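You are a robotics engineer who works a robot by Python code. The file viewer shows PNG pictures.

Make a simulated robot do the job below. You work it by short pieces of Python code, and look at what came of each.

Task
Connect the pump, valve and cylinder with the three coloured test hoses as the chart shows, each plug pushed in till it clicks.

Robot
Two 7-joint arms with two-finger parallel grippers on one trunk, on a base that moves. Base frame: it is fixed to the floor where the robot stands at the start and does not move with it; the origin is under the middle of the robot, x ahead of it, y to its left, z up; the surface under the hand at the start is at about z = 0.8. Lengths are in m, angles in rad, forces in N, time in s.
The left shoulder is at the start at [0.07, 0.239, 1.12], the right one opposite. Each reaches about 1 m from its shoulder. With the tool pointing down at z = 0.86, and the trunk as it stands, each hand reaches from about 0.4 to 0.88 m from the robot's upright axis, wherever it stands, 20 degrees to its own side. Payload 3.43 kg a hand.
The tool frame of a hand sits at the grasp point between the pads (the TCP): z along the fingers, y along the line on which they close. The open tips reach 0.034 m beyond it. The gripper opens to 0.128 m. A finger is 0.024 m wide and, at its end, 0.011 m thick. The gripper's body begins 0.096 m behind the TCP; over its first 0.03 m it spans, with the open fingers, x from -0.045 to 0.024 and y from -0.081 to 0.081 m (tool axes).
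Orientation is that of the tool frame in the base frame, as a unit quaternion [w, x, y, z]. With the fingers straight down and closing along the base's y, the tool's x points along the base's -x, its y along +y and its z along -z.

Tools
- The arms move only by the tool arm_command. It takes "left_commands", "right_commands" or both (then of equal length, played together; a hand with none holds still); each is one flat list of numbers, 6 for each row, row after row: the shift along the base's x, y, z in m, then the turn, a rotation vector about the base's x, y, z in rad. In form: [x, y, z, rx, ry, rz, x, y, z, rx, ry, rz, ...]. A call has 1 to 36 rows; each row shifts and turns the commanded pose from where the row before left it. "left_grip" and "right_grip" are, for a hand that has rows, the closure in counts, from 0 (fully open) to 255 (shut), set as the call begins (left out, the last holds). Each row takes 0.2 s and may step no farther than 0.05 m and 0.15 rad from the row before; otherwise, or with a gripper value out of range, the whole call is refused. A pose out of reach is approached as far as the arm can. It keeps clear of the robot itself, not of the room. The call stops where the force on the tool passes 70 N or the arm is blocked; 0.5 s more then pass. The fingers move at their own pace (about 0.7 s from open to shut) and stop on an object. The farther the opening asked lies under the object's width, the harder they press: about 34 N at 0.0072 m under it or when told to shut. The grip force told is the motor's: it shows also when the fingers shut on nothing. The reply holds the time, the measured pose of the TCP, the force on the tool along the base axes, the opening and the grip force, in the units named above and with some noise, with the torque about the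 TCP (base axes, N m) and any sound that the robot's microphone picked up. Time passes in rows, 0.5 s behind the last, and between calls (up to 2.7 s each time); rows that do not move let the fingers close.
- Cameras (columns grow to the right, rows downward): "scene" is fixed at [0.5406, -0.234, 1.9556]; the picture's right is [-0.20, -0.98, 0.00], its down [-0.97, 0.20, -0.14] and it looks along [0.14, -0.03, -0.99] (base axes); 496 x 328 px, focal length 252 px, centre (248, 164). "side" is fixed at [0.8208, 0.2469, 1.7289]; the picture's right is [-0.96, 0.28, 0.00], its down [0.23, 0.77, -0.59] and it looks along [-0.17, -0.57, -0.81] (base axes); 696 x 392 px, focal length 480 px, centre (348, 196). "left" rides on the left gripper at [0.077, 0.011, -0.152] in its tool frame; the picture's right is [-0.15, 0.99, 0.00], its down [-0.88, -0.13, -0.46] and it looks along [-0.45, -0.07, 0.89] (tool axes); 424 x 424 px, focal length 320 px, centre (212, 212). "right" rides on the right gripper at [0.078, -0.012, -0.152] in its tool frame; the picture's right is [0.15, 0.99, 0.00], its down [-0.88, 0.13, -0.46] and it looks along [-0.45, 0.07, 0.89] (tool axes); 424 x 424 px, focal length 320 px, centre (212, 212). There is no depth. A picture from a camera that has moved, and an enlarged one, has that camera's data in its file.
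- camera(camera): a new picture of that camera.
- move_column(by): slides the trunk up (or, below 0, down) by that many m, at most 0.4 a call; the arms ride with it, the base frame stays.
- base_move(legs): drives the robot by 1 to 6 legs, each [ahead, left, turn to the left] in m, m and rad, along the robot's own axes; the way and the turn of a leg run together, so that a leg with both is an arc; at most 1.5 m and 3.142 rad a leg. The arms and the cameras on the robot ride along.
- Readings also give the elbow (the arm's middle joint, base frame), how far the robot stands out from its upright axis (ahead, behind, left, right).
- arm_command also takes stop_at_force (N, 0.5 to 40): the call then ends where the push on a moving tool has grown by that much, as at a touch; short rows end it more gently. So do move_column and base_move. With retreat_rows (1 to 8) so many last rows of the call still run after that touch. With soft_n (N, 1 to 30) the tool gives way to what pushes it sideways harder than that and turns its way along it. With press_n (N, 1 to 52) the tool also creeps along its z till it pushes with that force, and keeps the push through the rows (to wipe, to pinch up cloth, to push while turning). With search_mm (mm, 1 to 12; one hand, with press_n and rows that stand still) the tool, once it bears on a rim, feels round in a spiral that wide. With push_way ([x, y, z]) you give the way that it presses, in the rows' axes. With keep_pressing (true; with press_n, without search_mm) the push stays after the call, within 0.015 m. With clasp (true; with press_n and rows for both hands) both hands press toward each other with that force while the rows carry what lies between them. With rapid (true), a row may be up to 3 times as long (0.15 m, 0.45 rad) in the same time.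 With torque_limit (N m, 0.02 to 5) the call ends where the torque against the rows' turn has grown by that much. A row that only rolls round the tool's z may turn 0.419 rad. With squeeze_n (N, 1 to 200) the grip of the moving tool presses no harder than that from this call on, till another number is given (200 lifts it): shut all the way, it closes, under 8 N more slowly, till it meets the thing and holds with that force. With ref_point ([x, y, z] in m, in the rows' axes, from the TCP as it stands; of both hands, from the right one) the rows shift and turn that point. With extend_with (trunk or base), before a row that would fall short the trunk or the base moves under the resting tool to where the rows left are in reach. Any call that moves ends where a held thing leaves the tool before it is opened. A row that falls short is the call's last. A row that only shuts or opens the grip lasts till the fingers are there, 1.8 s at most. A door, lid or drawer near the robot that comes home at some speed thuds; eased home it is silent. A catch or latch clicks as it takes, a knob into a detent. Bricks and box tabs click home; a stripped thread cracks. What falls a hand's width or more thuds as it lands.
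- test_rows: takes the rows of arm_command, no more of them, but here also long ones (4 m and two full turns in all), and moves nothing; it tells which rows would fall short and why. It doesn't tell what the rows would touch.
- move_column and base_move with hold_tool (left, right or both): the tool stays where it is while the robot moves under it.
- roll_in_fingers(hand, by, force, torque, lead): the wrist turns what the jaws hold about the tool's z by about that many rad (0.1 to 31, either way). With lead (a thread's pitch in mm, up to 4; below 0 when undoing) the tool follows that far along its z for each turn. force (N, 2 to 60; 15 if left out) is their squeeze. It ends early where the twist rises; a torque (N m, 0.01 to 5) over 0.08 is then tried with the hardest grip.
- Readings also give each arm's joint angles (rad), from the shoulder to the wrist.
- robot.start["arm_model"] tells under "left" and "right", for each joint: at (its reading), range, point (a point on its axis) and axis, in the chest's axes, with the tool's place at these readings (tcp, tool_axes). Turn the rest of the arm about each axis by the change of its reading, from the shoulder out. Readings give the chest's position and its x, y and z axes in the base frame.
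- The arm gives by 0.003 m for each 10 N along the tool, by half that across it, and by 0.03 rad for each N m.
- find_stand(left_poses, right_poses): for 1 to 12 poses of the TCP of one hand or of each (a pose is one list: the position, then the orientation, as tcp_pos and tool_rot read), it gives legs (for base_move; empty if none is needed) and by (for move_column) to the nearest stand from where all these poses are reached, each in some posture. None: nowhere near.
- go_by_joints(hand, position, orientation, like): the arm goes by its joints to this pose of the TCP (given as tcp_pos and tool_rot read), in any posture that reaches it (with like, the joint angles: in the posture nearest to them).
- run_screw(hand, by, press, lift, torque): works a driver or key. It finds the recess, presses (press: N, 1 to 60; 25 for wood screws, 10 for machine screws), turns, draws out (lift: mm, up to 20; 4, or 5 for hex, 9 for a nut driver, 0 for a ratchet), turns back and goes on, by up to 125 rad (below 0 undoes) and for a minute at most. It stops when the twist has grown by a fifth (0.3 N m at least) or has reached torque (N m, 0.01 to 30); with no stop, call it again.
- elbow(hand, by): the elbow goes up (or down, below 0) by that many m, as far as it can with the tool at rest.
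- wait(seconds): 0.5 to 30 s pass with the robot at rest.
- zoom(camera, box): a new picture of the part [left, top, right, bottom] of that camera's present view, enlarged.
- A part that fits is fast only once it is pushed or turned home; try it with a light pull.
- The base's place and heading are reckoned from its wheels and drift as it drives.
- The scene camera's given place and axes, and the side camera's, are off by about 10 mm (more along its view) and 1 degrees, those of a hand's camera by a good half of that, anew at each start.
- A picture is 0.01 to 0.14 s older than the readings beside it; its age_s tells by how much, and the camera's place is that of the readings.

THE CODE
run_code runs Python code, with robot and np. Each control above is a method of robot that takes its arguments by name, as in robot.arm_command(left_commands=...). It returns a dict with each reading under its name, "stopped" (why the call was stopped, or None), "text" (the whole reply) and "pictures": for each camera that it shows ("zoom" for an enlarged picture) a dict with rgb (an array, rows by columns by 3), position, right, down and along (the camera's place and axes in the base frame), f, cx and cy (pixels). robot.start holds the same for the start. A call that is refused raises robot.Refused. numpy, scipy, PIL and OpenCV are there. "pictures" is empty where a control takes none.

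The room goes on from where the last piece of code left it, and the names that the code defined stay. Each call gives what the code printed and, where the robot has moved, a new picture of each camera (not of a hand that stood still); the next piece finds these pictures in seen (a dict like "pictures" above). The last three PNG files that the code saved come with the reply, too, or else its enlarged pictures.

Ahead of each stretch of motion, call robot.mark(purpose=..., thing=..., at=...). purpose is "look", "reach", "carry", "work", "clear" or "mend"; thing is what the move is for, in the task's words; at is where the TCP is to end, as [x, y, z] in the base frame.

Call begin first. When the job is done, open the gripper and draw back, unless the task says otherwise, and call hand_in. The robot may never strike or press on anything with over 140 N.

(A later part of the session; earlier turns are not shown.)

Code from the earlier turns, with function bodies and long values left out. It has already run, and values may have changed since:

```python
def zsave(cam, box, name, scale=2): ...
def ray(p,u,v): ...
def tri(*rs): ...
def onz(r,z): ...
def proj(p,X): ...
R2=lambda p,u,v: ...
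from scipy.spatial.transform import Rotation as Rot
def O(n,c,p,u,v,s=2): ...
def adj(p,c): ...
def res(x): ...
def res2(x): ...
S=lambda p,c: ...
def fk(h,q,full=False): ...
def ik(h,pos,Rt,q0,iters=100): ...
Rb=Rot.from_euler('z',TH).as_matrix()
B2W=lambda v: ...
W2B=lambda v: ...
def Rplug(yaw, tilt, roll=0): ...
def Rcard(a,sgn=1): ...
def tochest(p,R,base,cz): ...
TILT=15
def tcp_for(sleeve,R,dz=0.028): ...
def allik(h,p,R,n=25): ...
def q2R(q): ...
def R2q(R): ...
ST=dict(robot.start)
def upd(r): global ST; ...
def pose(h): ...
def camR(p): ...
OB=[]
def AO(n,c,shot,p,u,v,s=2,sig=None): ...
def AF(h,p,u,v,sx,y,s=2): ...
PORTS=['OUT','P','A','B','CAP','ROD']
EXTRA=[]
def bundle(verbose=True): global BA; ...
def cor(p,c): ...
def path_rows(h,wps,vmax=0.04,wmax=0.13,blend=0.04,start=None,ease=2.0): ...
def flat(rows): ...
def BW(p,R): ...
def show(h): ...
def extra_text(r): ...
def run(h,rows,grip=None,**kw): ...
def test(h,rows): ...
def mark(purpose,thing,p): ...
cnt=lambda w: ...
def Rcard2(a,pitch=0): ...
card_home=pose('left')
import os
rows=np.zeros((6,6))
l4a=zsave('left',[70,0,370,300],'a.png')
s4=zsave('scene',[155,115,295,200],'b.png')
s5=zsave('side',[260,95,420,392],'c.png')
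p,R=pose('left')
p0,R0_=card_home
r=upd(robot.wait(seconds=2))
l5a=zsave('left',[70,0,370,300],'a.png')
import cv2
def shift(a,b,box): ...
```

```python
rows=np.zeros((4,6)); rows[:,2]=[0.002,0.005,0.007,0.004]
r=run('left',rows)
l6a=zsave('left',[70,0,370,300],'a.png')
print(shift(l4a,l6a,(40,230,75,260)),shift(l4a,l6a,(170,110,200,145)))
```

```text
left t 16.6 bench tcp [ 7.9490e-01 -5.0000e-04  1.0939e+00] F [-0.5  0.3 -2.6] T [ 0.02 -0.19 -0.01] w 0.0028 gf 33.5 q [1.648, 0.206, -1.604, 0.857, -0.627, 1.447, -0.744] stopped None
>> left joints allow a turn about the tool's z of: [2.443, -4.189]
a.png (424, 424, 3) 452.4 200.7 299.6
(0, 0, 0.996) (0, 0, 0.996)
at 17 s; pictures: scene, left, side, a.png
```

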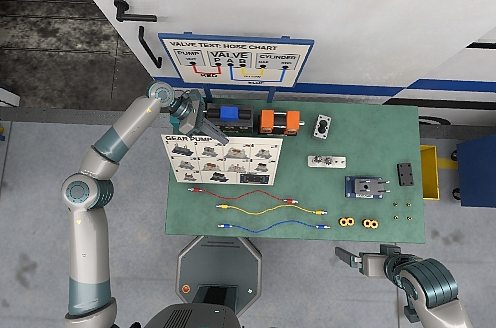

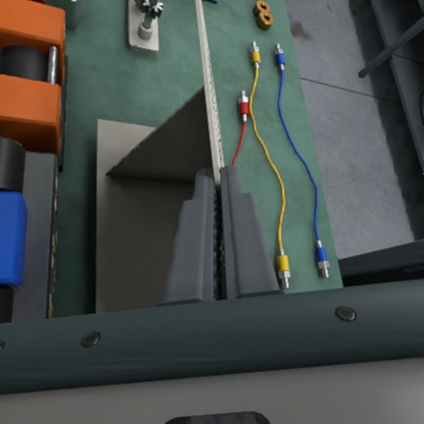

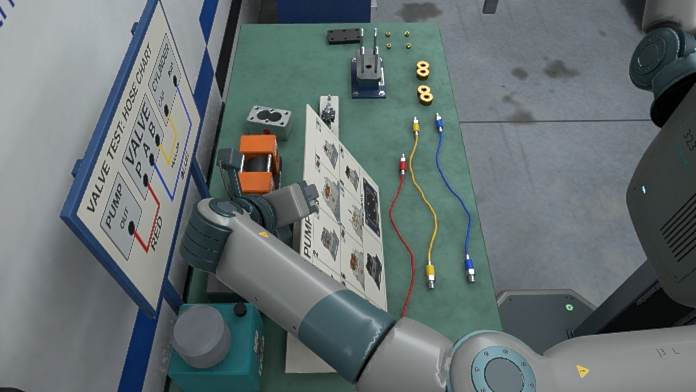

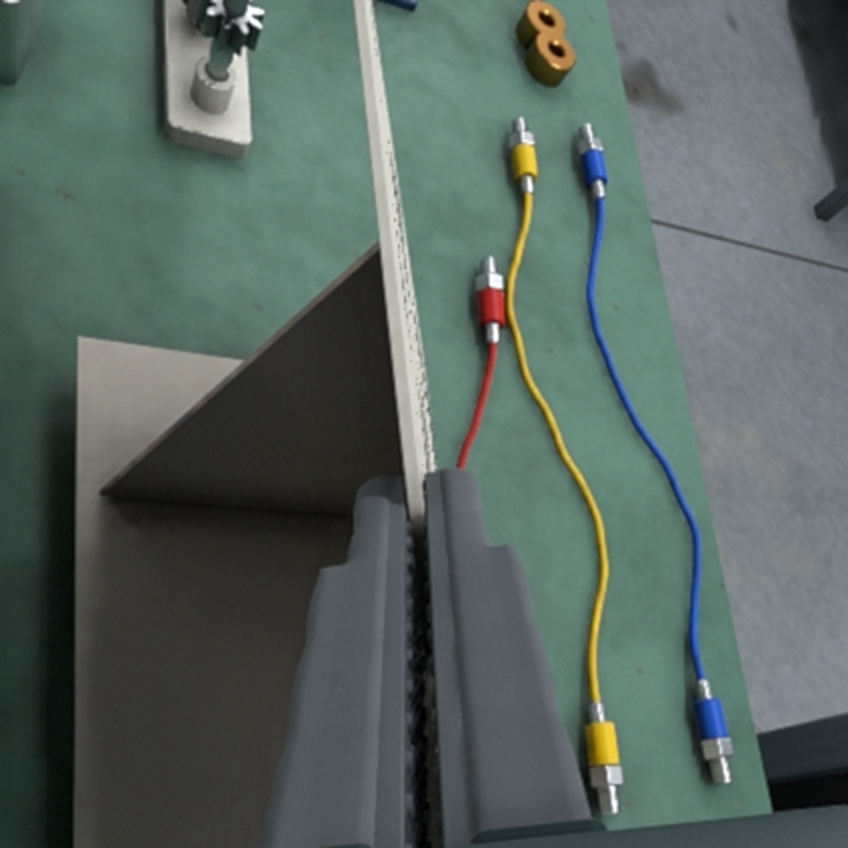

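```python
p,R=pose('left'); pb_=W2B(p)
w=[(B2W([0.775,0.12,1.115]),R),(B2W([0.63,0.55,1.115]),R)]
rows,ps=path_rows('left',w,vmax=0.035,blend=0.1,ease=3)
rt=test('left',rows)
if 'every row' in rt['text']:
    mark('carry','gear pump card, held out of the way of the ports',w[-1][0])
    r=run('left',rows)
    l7a=zsave('left',[70,0,370,300],'a.png')
    print(shift(l4a,l7a,(45,238,75,260)),shift(l4a,l7a,(172,125,192,150)))
```

```text
20 rows: every row is in reach
left t 21.2 bench tcp [0.6298 0.5525 1.1144] F [ 0.8 -1.1 -2. ] T [-0.02 -0.17 -0.02] w 0.0028 gf 34.1 q [1.81, 1.105, -1.796, 1.033, -0.646, 2.014, -1.215] stopped None
>> left joints allow a turn about the tool's z of: [1.745, -4.363]
a.png (424, 424, 3) 452.4 200.7 299.6
(0, 0, 0.985) (0, 0, 0.982)
at 21 s; pictures: scene, left, side, a.png
```

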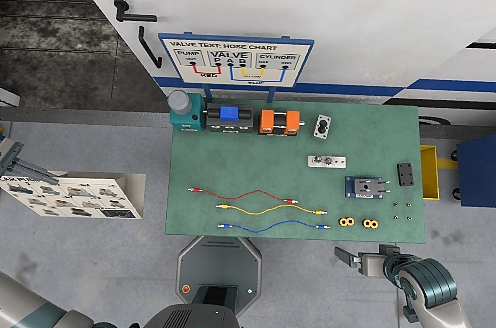

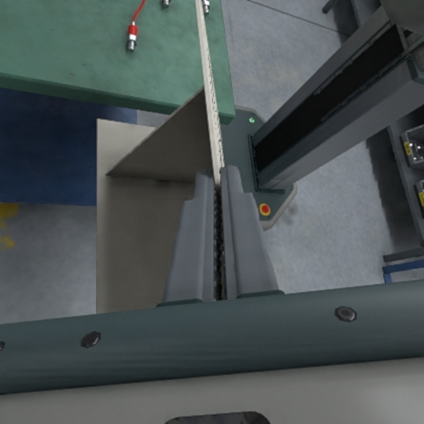

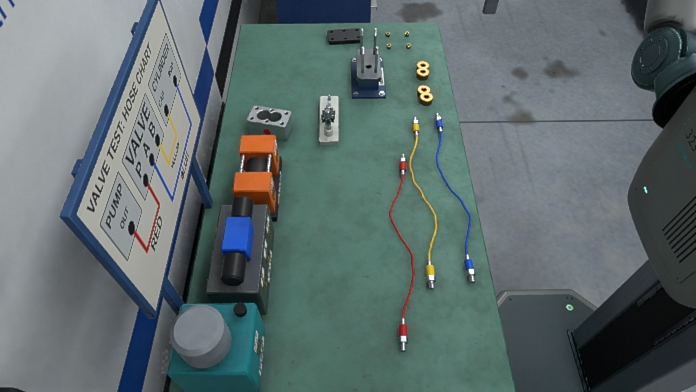

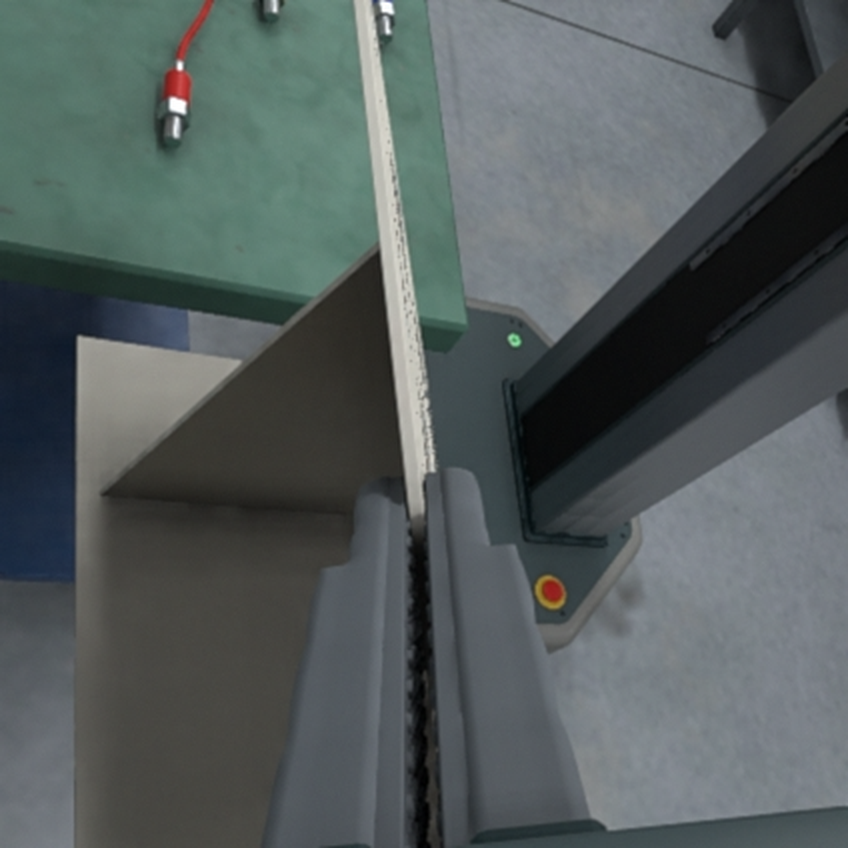

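```python
for n,u,v in[('yR',523,159),('bR',594,166),('rR',491,305),('bL',710,718),('yL',602,742)]: AO(n,'left',3,l6a,u,v)
AO('rL','left',4,l7a,178,85)
bundle()
for n in['rR','rL','yR','yL','bR','bL']+PORTS: print(n,W2B(BA['X'][n]).round(4),BA['sd']['X'][n].round(4))
def chest():
    A=np.array(ST['chest axes']); 
    # columns or rows: pick the one whose x axis matches heading
    hd=ST['robot x, y, heading'][2]
    if abs(np.arctan2(A[1,0],A[0,0])-hd)>abs(np.arctan2(A[0,1],A[0,0])-hd): A=A.T
    return np.array(ST['chest position']),A
def w2c(p,R):
    c,A=chest(); return A.T@(p-c),A.T@R
def c2w(p,R):
    c,A=chest(); return A@p+c,A@R
qR=np.array(ST['right_joint angles']); print('fk check',c2w(*fk('right',qR))[0].round(4),ST['right_tcp_pos'])
Rg=Rplug(-94.3,TILT); sv=W2B(BA['X']['rR'])
pre=sv-0.125*Rg[:,2]
pw,Rw=BW(pre,Rg)
qg,e,m=ik('right',*w2c(pw,Rw),[1.52,0.99,-1.69,2.17,1.39,-1.7,2.8]); print(qg.round(2),e,m)
for a in np.linspace(0,1,9):
    p,R,pts,_=fk('right',qR+(qg-qR)*a,True); print(W2B(c2w(p,R)[0]).round(3),W2B(c2w(p,R)[1][:,2]).round(2),'elbow',W2B(c2w(pts[3],R)[0]).round(2))
```

```text
scene [0.0085 0.0054 0.0141 0.0013 0.0193 0.0214] [0.0055 0.0057 0.0036 0.0051 0.0049 0.0029]
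side [ 0.0032  0.008  -0.001  -0.0038 -0.0088 -0.0044] [0.005  0.0033 0.0036 0.0029 0.0044 0.0038]
left [-0.0029  0.0002 -0.0054 -0.0088 -0.004  -0.0081] [0.0008 0.0008 0.002  0.0021 0.0031 0.0024]
right [-0.0028  0.0059  0.0045 -0.005  -0.0017 -0.0057] [0.0012 0.0011 0.002  0.0046 0.0052 0.0029]
base [0.0007 0.0003 0.002 ] zt 0.8016 0.0022 zp 0.8636 fg [-0.0004  0.0003 -0.0004] cost 28.6
bad [('gear1', ('scene', 0), [4.6, 0.9]), ('chBL', ('scene', 0), [0.1, -2.4])]
rR [ 0.5833 -0.2945  0.8121] [0.0012 0.0017 0.0023]
rL [0.6152 0.1207 0.8123] [0.0012 0.0015 0.0023]
yR [ 0.5391 -0.4238  0.8119] [0.0014 0.0019 0.0023]
yL [ 0.5482 -0.0081  0.8123] [0.0011 0.0013 0.0023]
bR [ 0.4763 -0.437   0.8118] [0.0016 0.0018 0.0023]
bL [ 0.4643 -0.0212  0.8123] [0.0013 0.0014 0.0023]
OUT [0.8847 0.1683 0.862 ] [0.0019 0.0019 0.0035]
P [0.8848 0.0422 0.8642] [0.0017 0.0018 0.0034]
A [ 0.8846 -0.0174  0.8646] [0.0016 0.0019 0.0035]
B [ 0.885  -0.077   0.8641] [0.0015 0.0019 0.0034]
CAP [ 0.8856 -0.1771  0.8631] [0.0014 0.002  0.0032]
ROD [ 0.8858 -0.2874  0.8634] [0.0014 0.0023 0.0033]
fk check [ 0.3098 -0.5358  1.2174] [0.3125, -0.5398, 1.2165]
[ 1.62  0.9  -1.76  2.14  1.45 -1.68  2.88] 7.509109251457614e-05 0.12231427890615665
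[ 0.44  -0.435  1.217] [ 0. -0. -1.] elbow [ 0.11 -0.52  1.46]
[ 0.428 -0.468  1.16 ] [-0.    0.09 -1.  ] elbow [ 0.1  -0.57  1.39]
[ 0.43  -0.473  1.096] [-0.03  0.17 -0.98] elbow [ 0.11 -0.6   1.32]
[ 0.446 -0.454  1.036] [-0.07  0.22 -0.97] elbow [ 0.14 -0.61  1.26]
[ 0.47  -0.418  0.987] [-0.11  0.23 -0.97] elbow [ 0.19 -0.62  1.2 ]
[ 0.499 -0.373  0.952] [-0.15  0.18 -0.97] elbow [ 0.25 -0.61  1.17]
[ 0.528 -0.327  0.932] [-0.16  0.08 -0.98] elbow [ 0.32 -0.58  1.16]
[ 0.556 -0.289  0.926] [-0.12 -0.07 -0.99] elbow [ 0.39 -0.55  1.18]
[ 0.586 -0.262  0.933] [-0.02 -0.26 -0.97] elbow [ 0.45 -0.5   1.21]
at 21 s; pictures: none, as the robot has not moved
```

```python
mark('reach','red hose, plug for valve port P',B2W(sv-0.026*Rg[:,2]))
r=upd(robot.go_by_joints(hand='right',position=[float(v) for v in pw],orientation=R2q(Rw),like=[1.5,1.0,-1.65,2.15,1.4,-1.68,2.8])); show('right'); extra_text(r)
```

```text
right t 26.2 bench tcp [ 0.5857 -0.2623  0.9326] F [ 1.  -0.5 -0.8] T [-0.    0.01  0.  ] w 0.1278 gf 0.1 q [1.517, 0.913, -1.606, 2.152, 1.429, -1.775, 2.88] stopped None
at 26 s; pictures: scene, right, side
```

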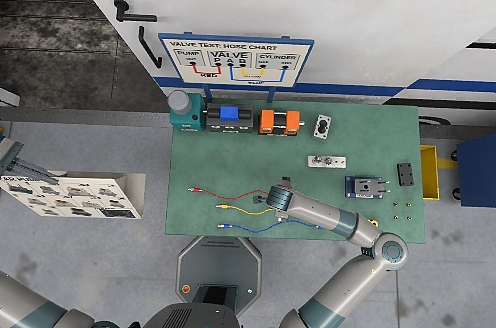

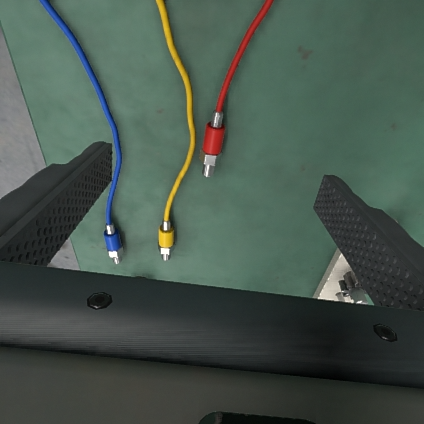

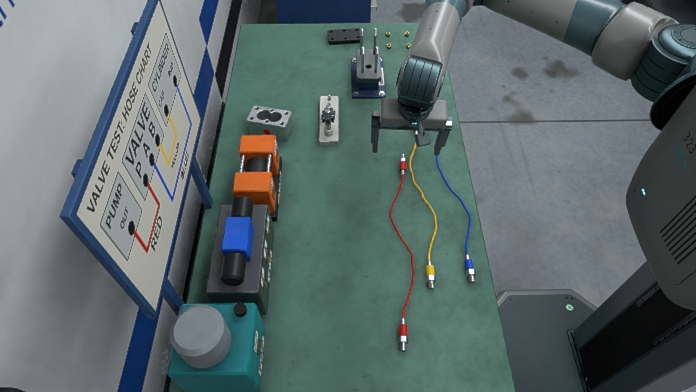

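```python
r2a=zsave('right',[165,95,260,190],'a.png')
r2b=zsave('right',[90,190,190,290],'b.png')
c=cor(r2a,'right'); print((2*proj(c,BA['X']['rR'])).round(0))
c=cor(r2b,'right'); print((2*proj(c,BA['X']['yR'])).round(0),(2*proj(c,BA['X']['bR'])).round(0))
```

```text
a.png (424, 424, 3) 1428.7 209.8 522.2
b.png (424, 424, 3) 1357.2 517.3 93.3
[453. 398.]
[661. 398.] [207. 426.]
at 26 s; pictures: a.png, b.png
```

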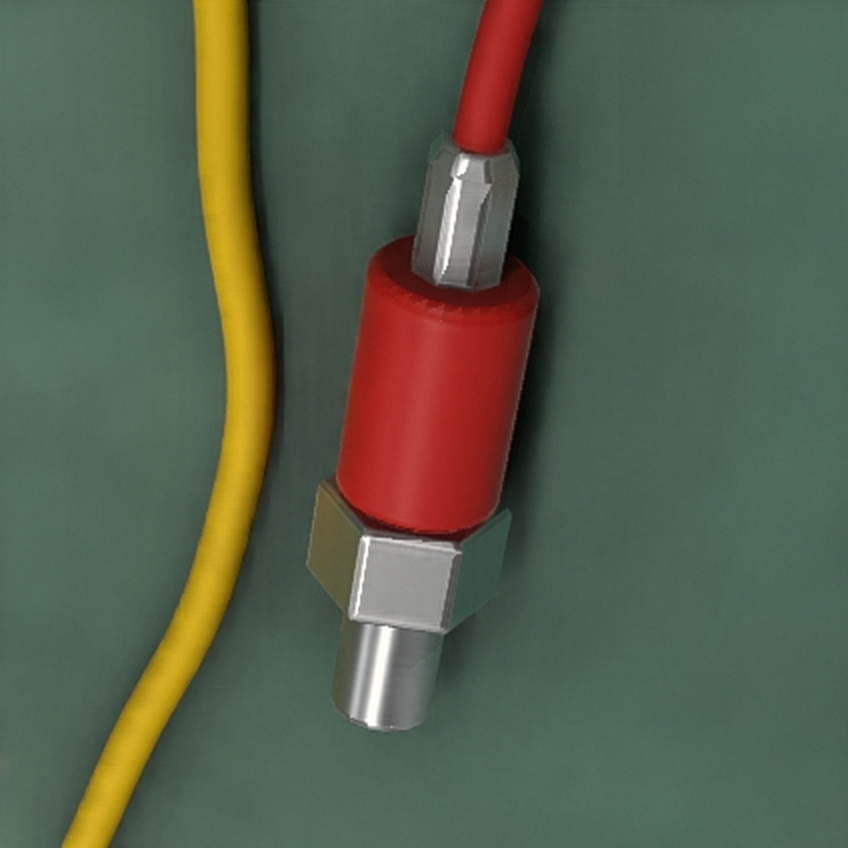

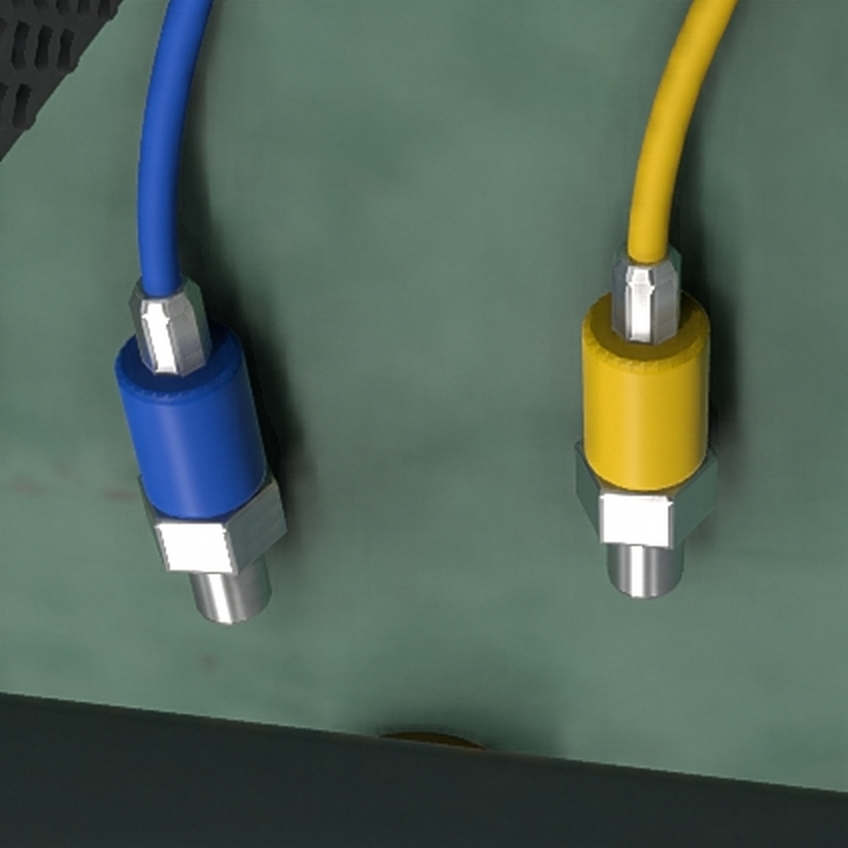

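```python
AO('rR','right',2,r2a,437,385); AO('yR','right',2,r2b,646,389); AO('bR','right',2,r2b,194,420)
OB[:]=[o for o in OB if o[0]!='gear1']
bundle()
for n in['rR','rL','yR','yL','bR','bL']: print(n,W2B(BA['X'][n]).round(4),BA['sd']['X'][n].round(4))
c=cor(r2a,'right'); zs=BA['X']['rR'][2]
pts={}
for n,uv,dz in[('hexRL',(329,479),0),('hexRR',(511,509),0),('hexFL',(307,563),0),('hexFR',(498,592),0),('slL',(364,272),0),('slR',(540,292),0),('tipL',(331,695),0),('tipR',(432,708),0),('topFL',(349,617),0.0095),('topFR',(444,633),0.0095),('ferEnd',(476,141),0),('y1',(222,150),-0.0075),('y2',(240,270),-0.0075),('y3',(250,390),-0.0075),('y4',(232,520),-0.0075),('y3l',(226,390),-0.0075),('y3r',(274,390),-0.0075)]:
    pts[n]=W2B(onz(R2(c,*uv),zs+dz)); print(n,pts[n])
print('hex',np.linalg.norm(pts['hexRL']-pts['hexRR']),'sleeve',np.linalg.norm(pts['slL']-pts['slR']),'pin',np.linalg.norm(pts['tipL']-pts['tipR']))
d=(pts['tipL']+pts['tipR'])/2-(pts['slL']+pts['slR'])/2; print('yaw',np.degrees(np.arctan2(d[1],d[0])),np.linalg.norm(d))
```

```text
scene [0.0091 0.005  0.0144 0.0005 0.0181 0.0224] [0.0055 0.0057 0.0035 0.0052 0.0048 0.0028]
side [ 0.0025  0.008  -0.0011 -0.0042 -0.0076 -0.004 ] [0.005  0.0033 0.0036 0.0029 0.0044 0.0037]
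left [-0.0031  0.0002 -0.0055 -0.0091 -0.0033 -0.0067] [0.0007 0.0008 0.002  0.0021 0.0027 0.0022]
right [-0.0033  0.0062  0.0045 -0.0043  0.0011 -0.005 ] [0.0008 0.001  0.0019 0.004  0.0034 0.0027]
base [0.0004 0.0005 0.0022] zt 0.8017 0.0019 zp 0.8635 fg [-0.0004  0.0003 -0.0006] cost 25.8
bad [('chBL', ('scene', 0), [0.1, -2.4])]
rR [ 0.5824 -0.2936  0.8122] [0.0007 0.0011 0.002 ]
rL [0.6149 0.1213 0.8124] [0.0012 0.0014 0.002 ]
yR [ 0.5381 -0.4228  0.812 ] [0.001  0.0012 0.0019]
yL [ 0.5478 -0.0074  0.8123] [0.001  0.0012 0.002 ]
bR [ 0.4757 -0.4361  0.8119] [0.0012 0.0011 0.0019]
bL [ 0.4639 -0.0204  0.8123] [0.0011 0.0012 0.002 ]
hexRL [ 0.57196664 -0.30467177  0.8122    ]
hexRR [ 0.59036866 -0.30637639  0.8122    ]
hexFL [ 0.57024668 -0.31468035  0.8122    ]
hexFR [ 0.59005185 -0.31620846  0.8122    ]
slL [ 0.57415906 -0.28198933  0.8122    ]
slR [ 0.59085857 -0.28239723  0.8122    ]
tipL [ 0.57363603 -0.33085942  0.8122    ]
tipR [ 0.58437168 -0.33144741  0.8122    ]
topFL [ 0.57516682 -0.31447478  0.8217    ]
topFR [ 0.584745   -0.31537941  0.8217    ]
ferEnd [ 0.58350634 -0.26802801  0.8122    ]
y1 [ 0.55980461 -0.27461574  0.8047    ]
y2 [ 0.56189278 -0.28679644  0.8047    ]
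y3 [ 0.56327117 -0.29979337  0.8047    ]
y4 [ 0.56195879 -0.31508152  0.8047    ]
y3l [ 0.56085069 -0.30004084  0.8047    ]
y3r [ 0.56569166 -0.2995459   0.8047    ]
hex 0.018480800848448078 sleeve 0.016704490414256947 pin 0.010751744044572476
yaw -94.0947110206348 0.04908543572181055
at 26 s; pictures: none, as the robot has not moved
```

```python
def fwd(yaw): return np.array([np.cos(np.radians(yaw)),np.sin(np.radians(yaw)),0])
yaw=-94.2; Rg=Rplug(yaw,6,-6)
G=np.array([0.5823,-0.2938,0.8115])-0.003*fwd(yaw)
tg=G-0.029*Rg[:,2]
rows,ps=path_rows('right',[BW(tg-0.010*Rg[:,2],Rg)],vmax=0.025)
rt=test('right',rows)
mark('reach','red hose, plug for valve port P',B2W(tg))
r=run('right',rows,grip=cnt(0.026))
r3a=zsave('right',[150,120,280,250],'a.png')
```

```text
6 rows: every row is in reach
right t 28.0 bench tcp [ 0.5883 -0.2877  0.8499] F [ 0.9 -0.4  0.1] T [ 0.   -0.01 -0.03] w 0.0261 gf 0.1 q [1.351, 1.0, -1.602, 2.014, 1.414, -1.564, 2.669] stopped None
>> right joints allow a turn about the tool's z of: [0.349, -5.585]
a.png (424, 424, 3) 1044.0 202.2 300.1
at 28 s; pictures: scene, right, side, a.png
```

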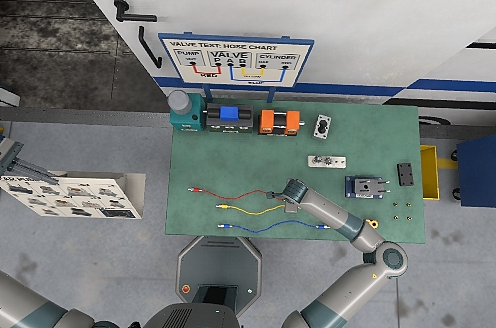

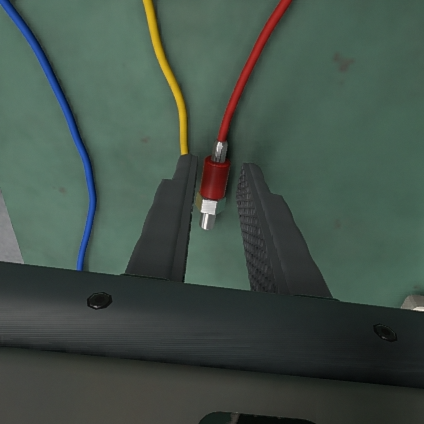

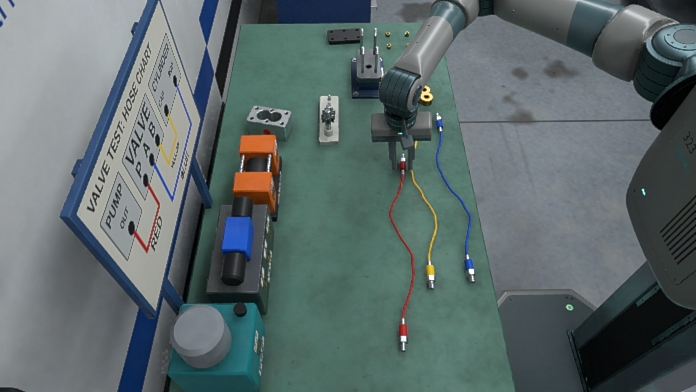

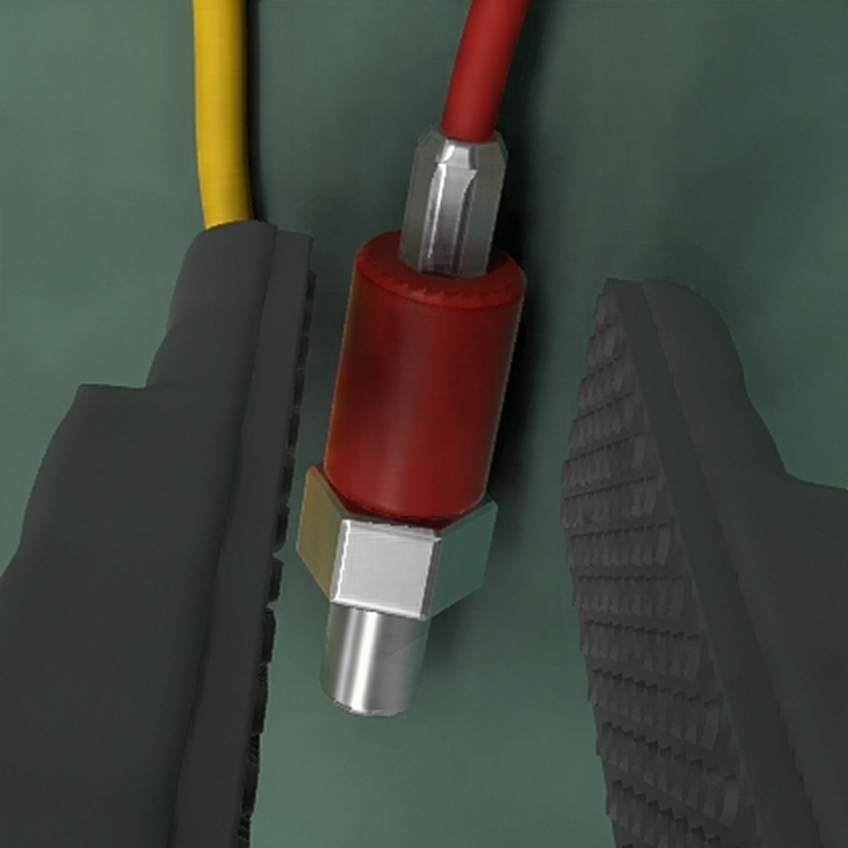

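```python
AO('rR','right',3,r3a,423,374)
AF('right',r3a,313,237,1,-0.01305);AF('right',r3a,605,279,1,0.01305)
import inspect
ZAX=0.0087
EXTRA.clear()
src_patch=True
def _e(b): return [((b['X'][n][2]-b['zt']-ZAX)/0.0003) for n in ['rL','yL','bL','rR','yR','bR']]
EXTRA.append(_e)
bundle()
p,R=pose('right')
print('target',(tg-0.010*Rg[:,2]).round(4),'now',W2B(p).round(4),'rot err',np.degrees(Rot.from_matrix(Rb@Rg@R.T).as_rotvec()).round(2))
print('rR',W2B(BA['X']['rR']).round(4),BA['sd']['X']['rR'].round(4),'in tool',(R.T@(BA['X']['rR']-p)).round(4))
```

```text
scene [0.0095 0.0061 0.0134 0.0016 0.0173 0.0224] [0.0055 0.0059 0.0031 0.0053 0.0048 0.0027]
side [ 0.0034  0.0079 -0.0022 -0.0043 -0.0085 -0.0032] [0.0052 0.0033 0.0032 0.0029 0.0045 0.0038]
left [-0.0032  0.0002 -0.0065 -0.0097 -0.0028 -0.0064] [0.0006 0.0009 0.0015 0.002  0.0026 0.0022]
right [-0.0035  0.0063  0.0034 -0.0046  0.002  -0.0047] [0.0007 0.001  0.0015 0.0037 0.0031 0.0027]
base [0.0005 0.0007 0.0024] zt 0.8036 0.0018 zp 0.8645 fg [-0.0004  0.0005 -0.0009] cost 37.2
bad [('chBL', ('scene', 0), [0.1, -2.4])]
target [ 0.5869 -0.287   0.8501] now [ 0.5883 -0.2877  0.8499] rot err [-0.12 -0.11  0.1 ]
rR [ 0.5825 -0.293   0.8125] [0.0006 0.0008 0.0018] in tool [-0.0018 -0.0013  0.0382]
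at 28 s; pictures: none, as the robot has not moved
```

```python
p,R=pose('right')
st=[[0.0007,-0.0008,0.002],[0.0005,-0.0005,0.003]]+[[0,0,0.001]]*8
rows=np.array([np.r_[R@s,0,0,0] for s in st])
r=run('right',rows,stop_at_force=3)
r4a=zsave('right',[150,120,280,250],'a.png')
p,R=pose('right'); print('in tool',(R.T@(BA['X']['rR']-p)).round(4))
for sx in(1,-1):
    for y in(0.013,0.024,-0.013,-0.024): print(sx,y,round((p+R@[0.012*sx,y,0.034])[2],4))
```

```text
right t 30.4 bench tcp [ 0.5854 -0.2874  0.8378] F [ 0.7 -0.1  0. ] T [ 0.02 -0.    0.  ] w 0.0261 gf 0.1 q [1.328, 0.998, -1.609, 2.012, 1.391, -1.548, 2.672] stopped None
>> right joints allow a turn about the tool's z of: [0.349, -5.585]
a.png (424, 424, 3) 1044.0 202.2 300.1
in tool [-0.0031  0.0003  0.0259]
1 0.013 0.8016
1 0.024 0.8004
1 -0.013 0.8043
1 -0.024 0.8055
-1 0.013 0.804
-1 0.024 0.8028
-1 -0.013 0.8068
-1 -0.024 0.808
at 30 s; pictures: scene, right, side, a.png
```

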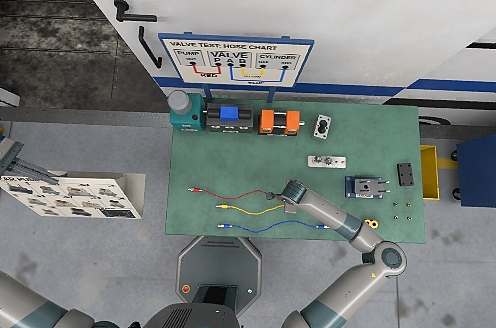

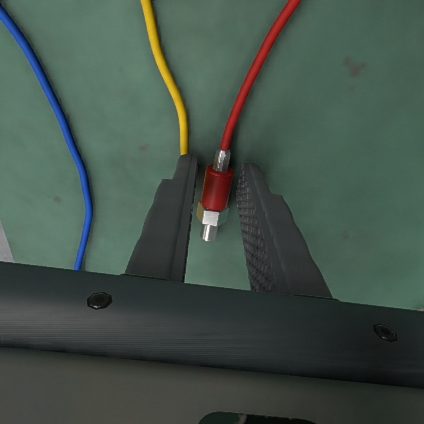

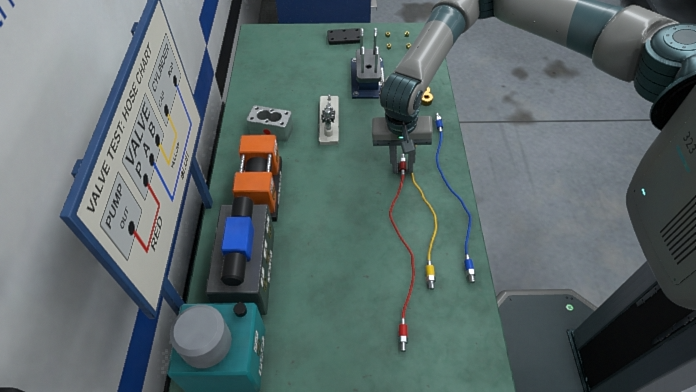

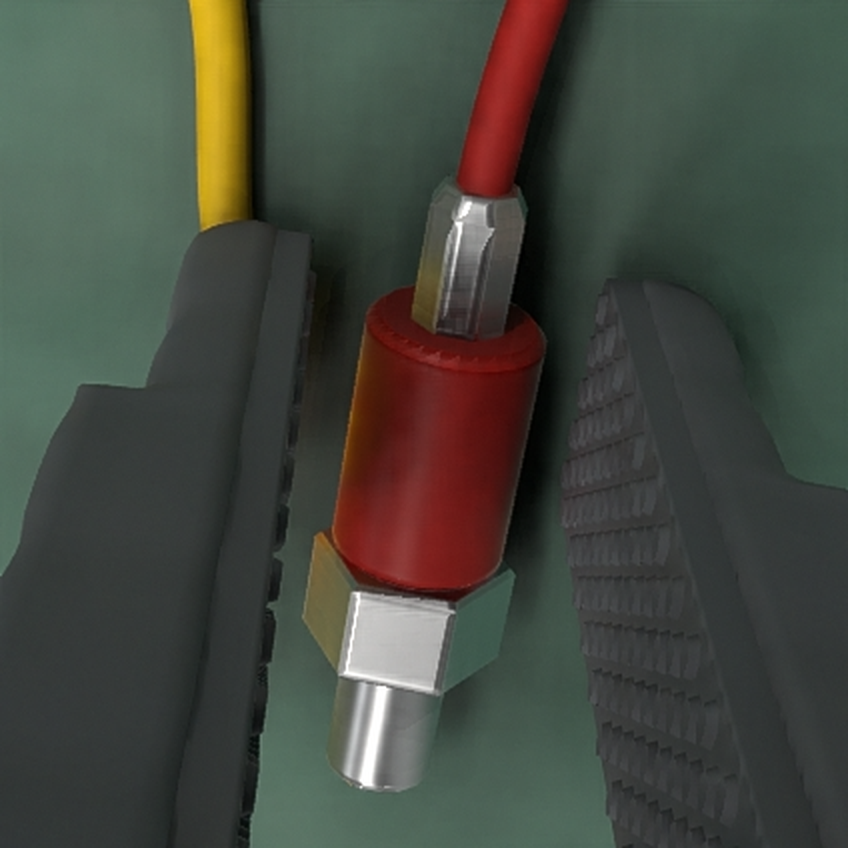

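```python
AO('rR','right',4,r4a,438,437)
rows=np.array([np.r_[R@[0,0,0.0008],0,0,0] for s in range(8)])
r=run('right',rows,stop_at_force=2.5)
r5a=zsave('right',[150,120,280,250],'a.png')
p,R=pose('right')
for sx in(1,-1):
    for y in(0.013,0.024,-0.013,-0.024): print(sx,y,round((p+R@[0.012*sx,y,0.034])[2],4))
```

```text
right t 31.6 bench tcp [ 0.5855 -0.2878  0.8378] F [-0.3  0.6 -0.1] T [0.01 0.01 0.  ] w 0.0261 gf 0.0 q [1.328, 0.998, -1.607, 2.011, 1.393, -1.548, 2.67] stopped stopped in row 4 (right hand): the force on the tool changed by as much as was asked; the commanded pose now lies on the row's line, as far along as the tool got
>> right joints allow a turn about the tool's z of: [0.349, -5.585] | stopped in row 4 (right hand): the force on the tool changed by as much as was asked; the commanded pose now lies on the row's line, as far along as the tool got
a.png (424, 424, 3) 1044.0 202.2 300.1
1 0.013 0.8016
1 0.024 0.8004
1 -0.013 0.8043
1 -0.024 0.8055
-1 0.013 0.804
-1 0.024 0.8028
-1 -0.013 0.8068
-1 -0.024 0.808
at 32 s; pictures: scene, side, a.png
```

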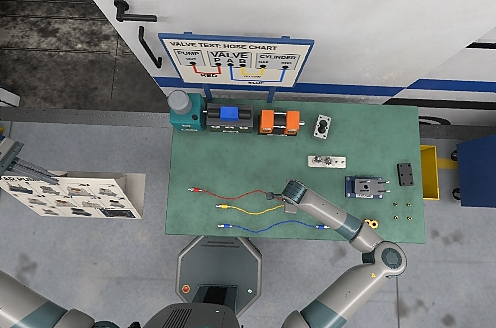

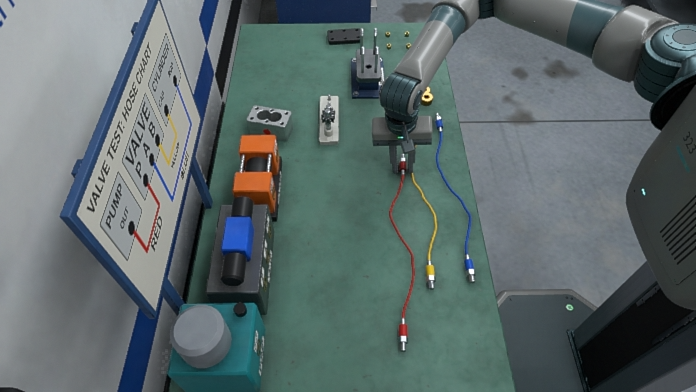

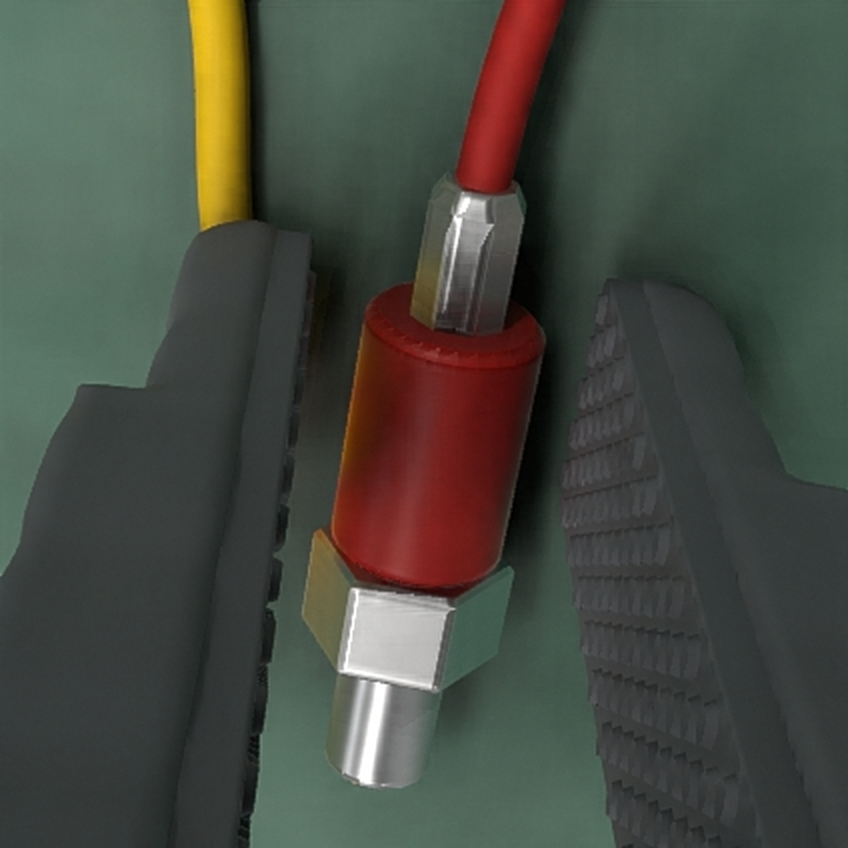

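```python
EXTRA.append(lambda b:(b['zt']-0.7998)/0.0005)
r=run('right',np.zeros((1,6)),grip=255)
r6a=zsave('right',[150,120,280,250],'a.png')
bundle()
for n in['rR','rL','yR','yL','bR','bL']+PORTS: print(n,W2B(BA['X'][n]).round(4),BA['sd']['X'][n].round(4))
p,R=pose('right'); print('in tool',(R.T@(BA['X']['rR']-p)).round(4))
```

```text
right t 32.2 bench tcp [ 0.5855 -0.2874  0.8377] F [-0.4 -0.8  1.1] T [-0.02 -0.01  0.02] w 0.0153 gf 34.5 q [1.328, 0.997, -1.607, 2.011, 1.393, -1.55, 2.672] stopped None
>> right joints allow a turn about the tool's z of: [0.349, -5.585]
a.png (424, 424, 3) 1044.0 202.2 300.1
scene [0.0097 0.0056 0.0142 0.001  0.0183 0.0239] [0.0056 0.0058 0.003  0.0052 0.0048 0.0026]
side [ 0.002   0.0087 -0.0011 -0.0042 -0.0073 -0.0021] [0.0051 0.0033 0.0031 0.0029 0.0044 0.0037]
left [-0.0026 -0.0004 -0.0049 -0.0101 -0.0058 -0.0055] [0.0006 0.0007 0.0013 0.002  0.0022 0.0022]
right [-0.0029  0.0065  0.0051 -0.0008 -0.0011 -0.0048] [0.0007 0.0008 0.0012 0.003  0.0029 0.0026]
base [-0.0001  0.0007  0.0021] zt 0.8002 0.0006 zp 0.8612 fg [-0.0005  0.0003  0.0001] cost 40.0
bad [('chBL', ('scene', 0), [0.1, -2.4]), ('rL', ('left', 4), [-1.6, 2.8])]
rR [ 0.5822 -0.2945  0.809 ] [0.0004 0.0006 0.0007]
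rL [0.6154 0.1213 0.8091] [0.0012 0.0011 0.0008]
yR [ 0.5375 -0.4241  0.809 ] [0.0007 0.0008 0.0007]
yL [ 0.5478 -0.0077  0.8091] [0.0009 0.0009 0.0007]
bR [ 0.4747 -0.4374  0.809 ] [0.0009 0.0009 0.0007]
bL [ 0.4635 -0.0206  0.8091] [0.001  0.001  0.0007]
OUT [0.8856 0.1683 0.8597] [0.0018 0.0017 0.0029]
P [0.8853 0.0419 0.8619] [0.0016 0.0015 0.0028]
A [ 0.8849 -0.0178  0.8623] [0.0015 0.0015 0.003 ]
B [ 0.8851 -0.0775  0.8617] [0.0013 0.0015 0.0028]
CAP [ 0.8855 -0.1778  0.8607] [0.0012 0.0015 0.0027]
ROD [ 0.8854 -0.2883  0.861 ] [0.0012 0.0016 0.0027]
in tool [-0.0043  0.0004  0.0294]
at 32 s; pictures: scene, right, side, a.png
```

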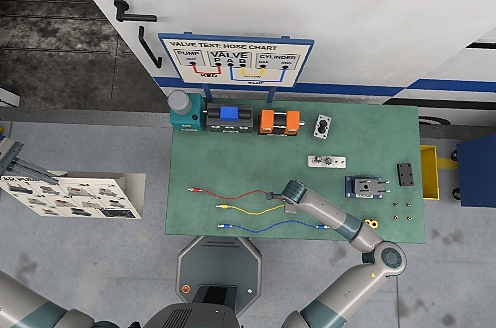

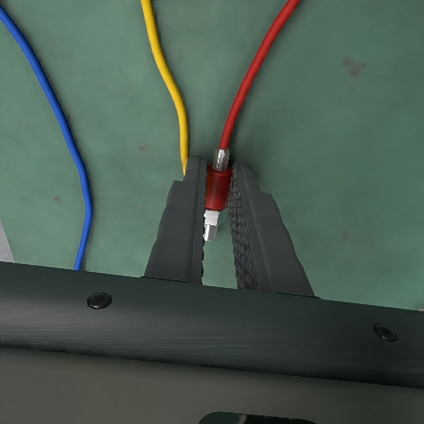

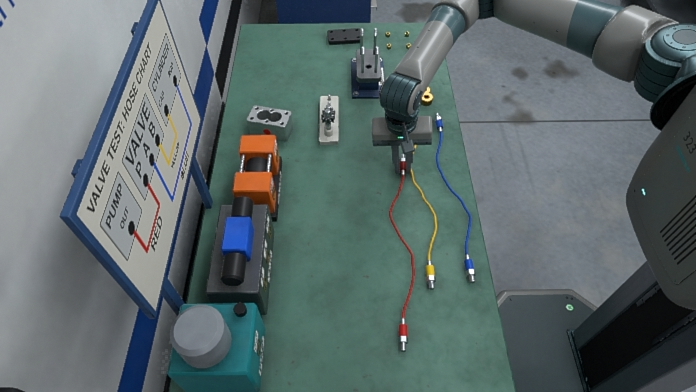

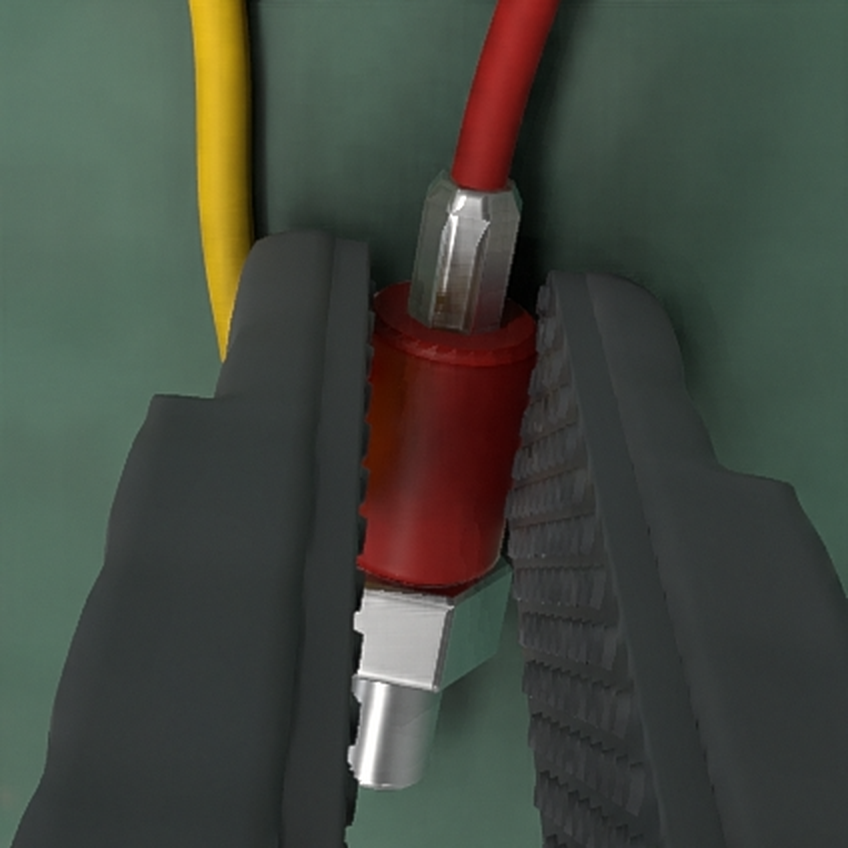

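```python
def tip_tool(tilt,sleeve=(-0.0043,0,0.0294),L=0.038):
    t=np.radians(tilt); return np.array(sleeve)+L*np.array([-np.cos(t),0,np.sin(t)])
TT=tip_tool(6); Ri=Rplug(0,6,0)
at_tip=lambda tip,R: np.array(tip,float)-R@TT
p,R=pose('right'); pb_=W2B(p)
w=[(B2W(pb_+[0.01,0.005,0.05]),R),BW([0.71,-0.17,0.93],Rplug(-42,6,-2)),BW(at_tip([0.835,0.027,0.91],Ri),Ri)]
rows,ps=path_rows('right',w,vmax=0.035,blend=0.08)
rt=test('right',rows)
if 'every row' in rt['text']:
    mark('carry','red hose, plug to valve port P',B2W(at_tip([0.88,0.042,0.861],Ri)))
    r=run('right',rows)
    r7a=zsave('right',[150,170,280,300],'a.png')
    r7b=zsave('right',[40,170,170,300],'b.png')
    r7c=zsave('right',[294,190,424,320],'c.png')
```

```text
17 rows: every row is in reach
right t 36.2 bench tcp [0.7872 0.0291 0.9374] F [-0.1 -0.3  0.5] T [-0.    0.01 -0.02] w 0.0153 gf 34.4 q [1.522, 0.244, -1.546, 1.367, 1.428, -1.525, 1.129] stopped None
>> right joints allow a turn about the tool's z of: [1.92, -4.014]
a.png (424, 424, 3) 1044.0 202.2 137.0
b.png (424, 424, 3) 1044.0 561.0 137.0
c.png (424, 424, 3) 1044.0 -267.4 71.8
at 36 s; pictures: scene, right, side, a.png, b.png, c.png
```

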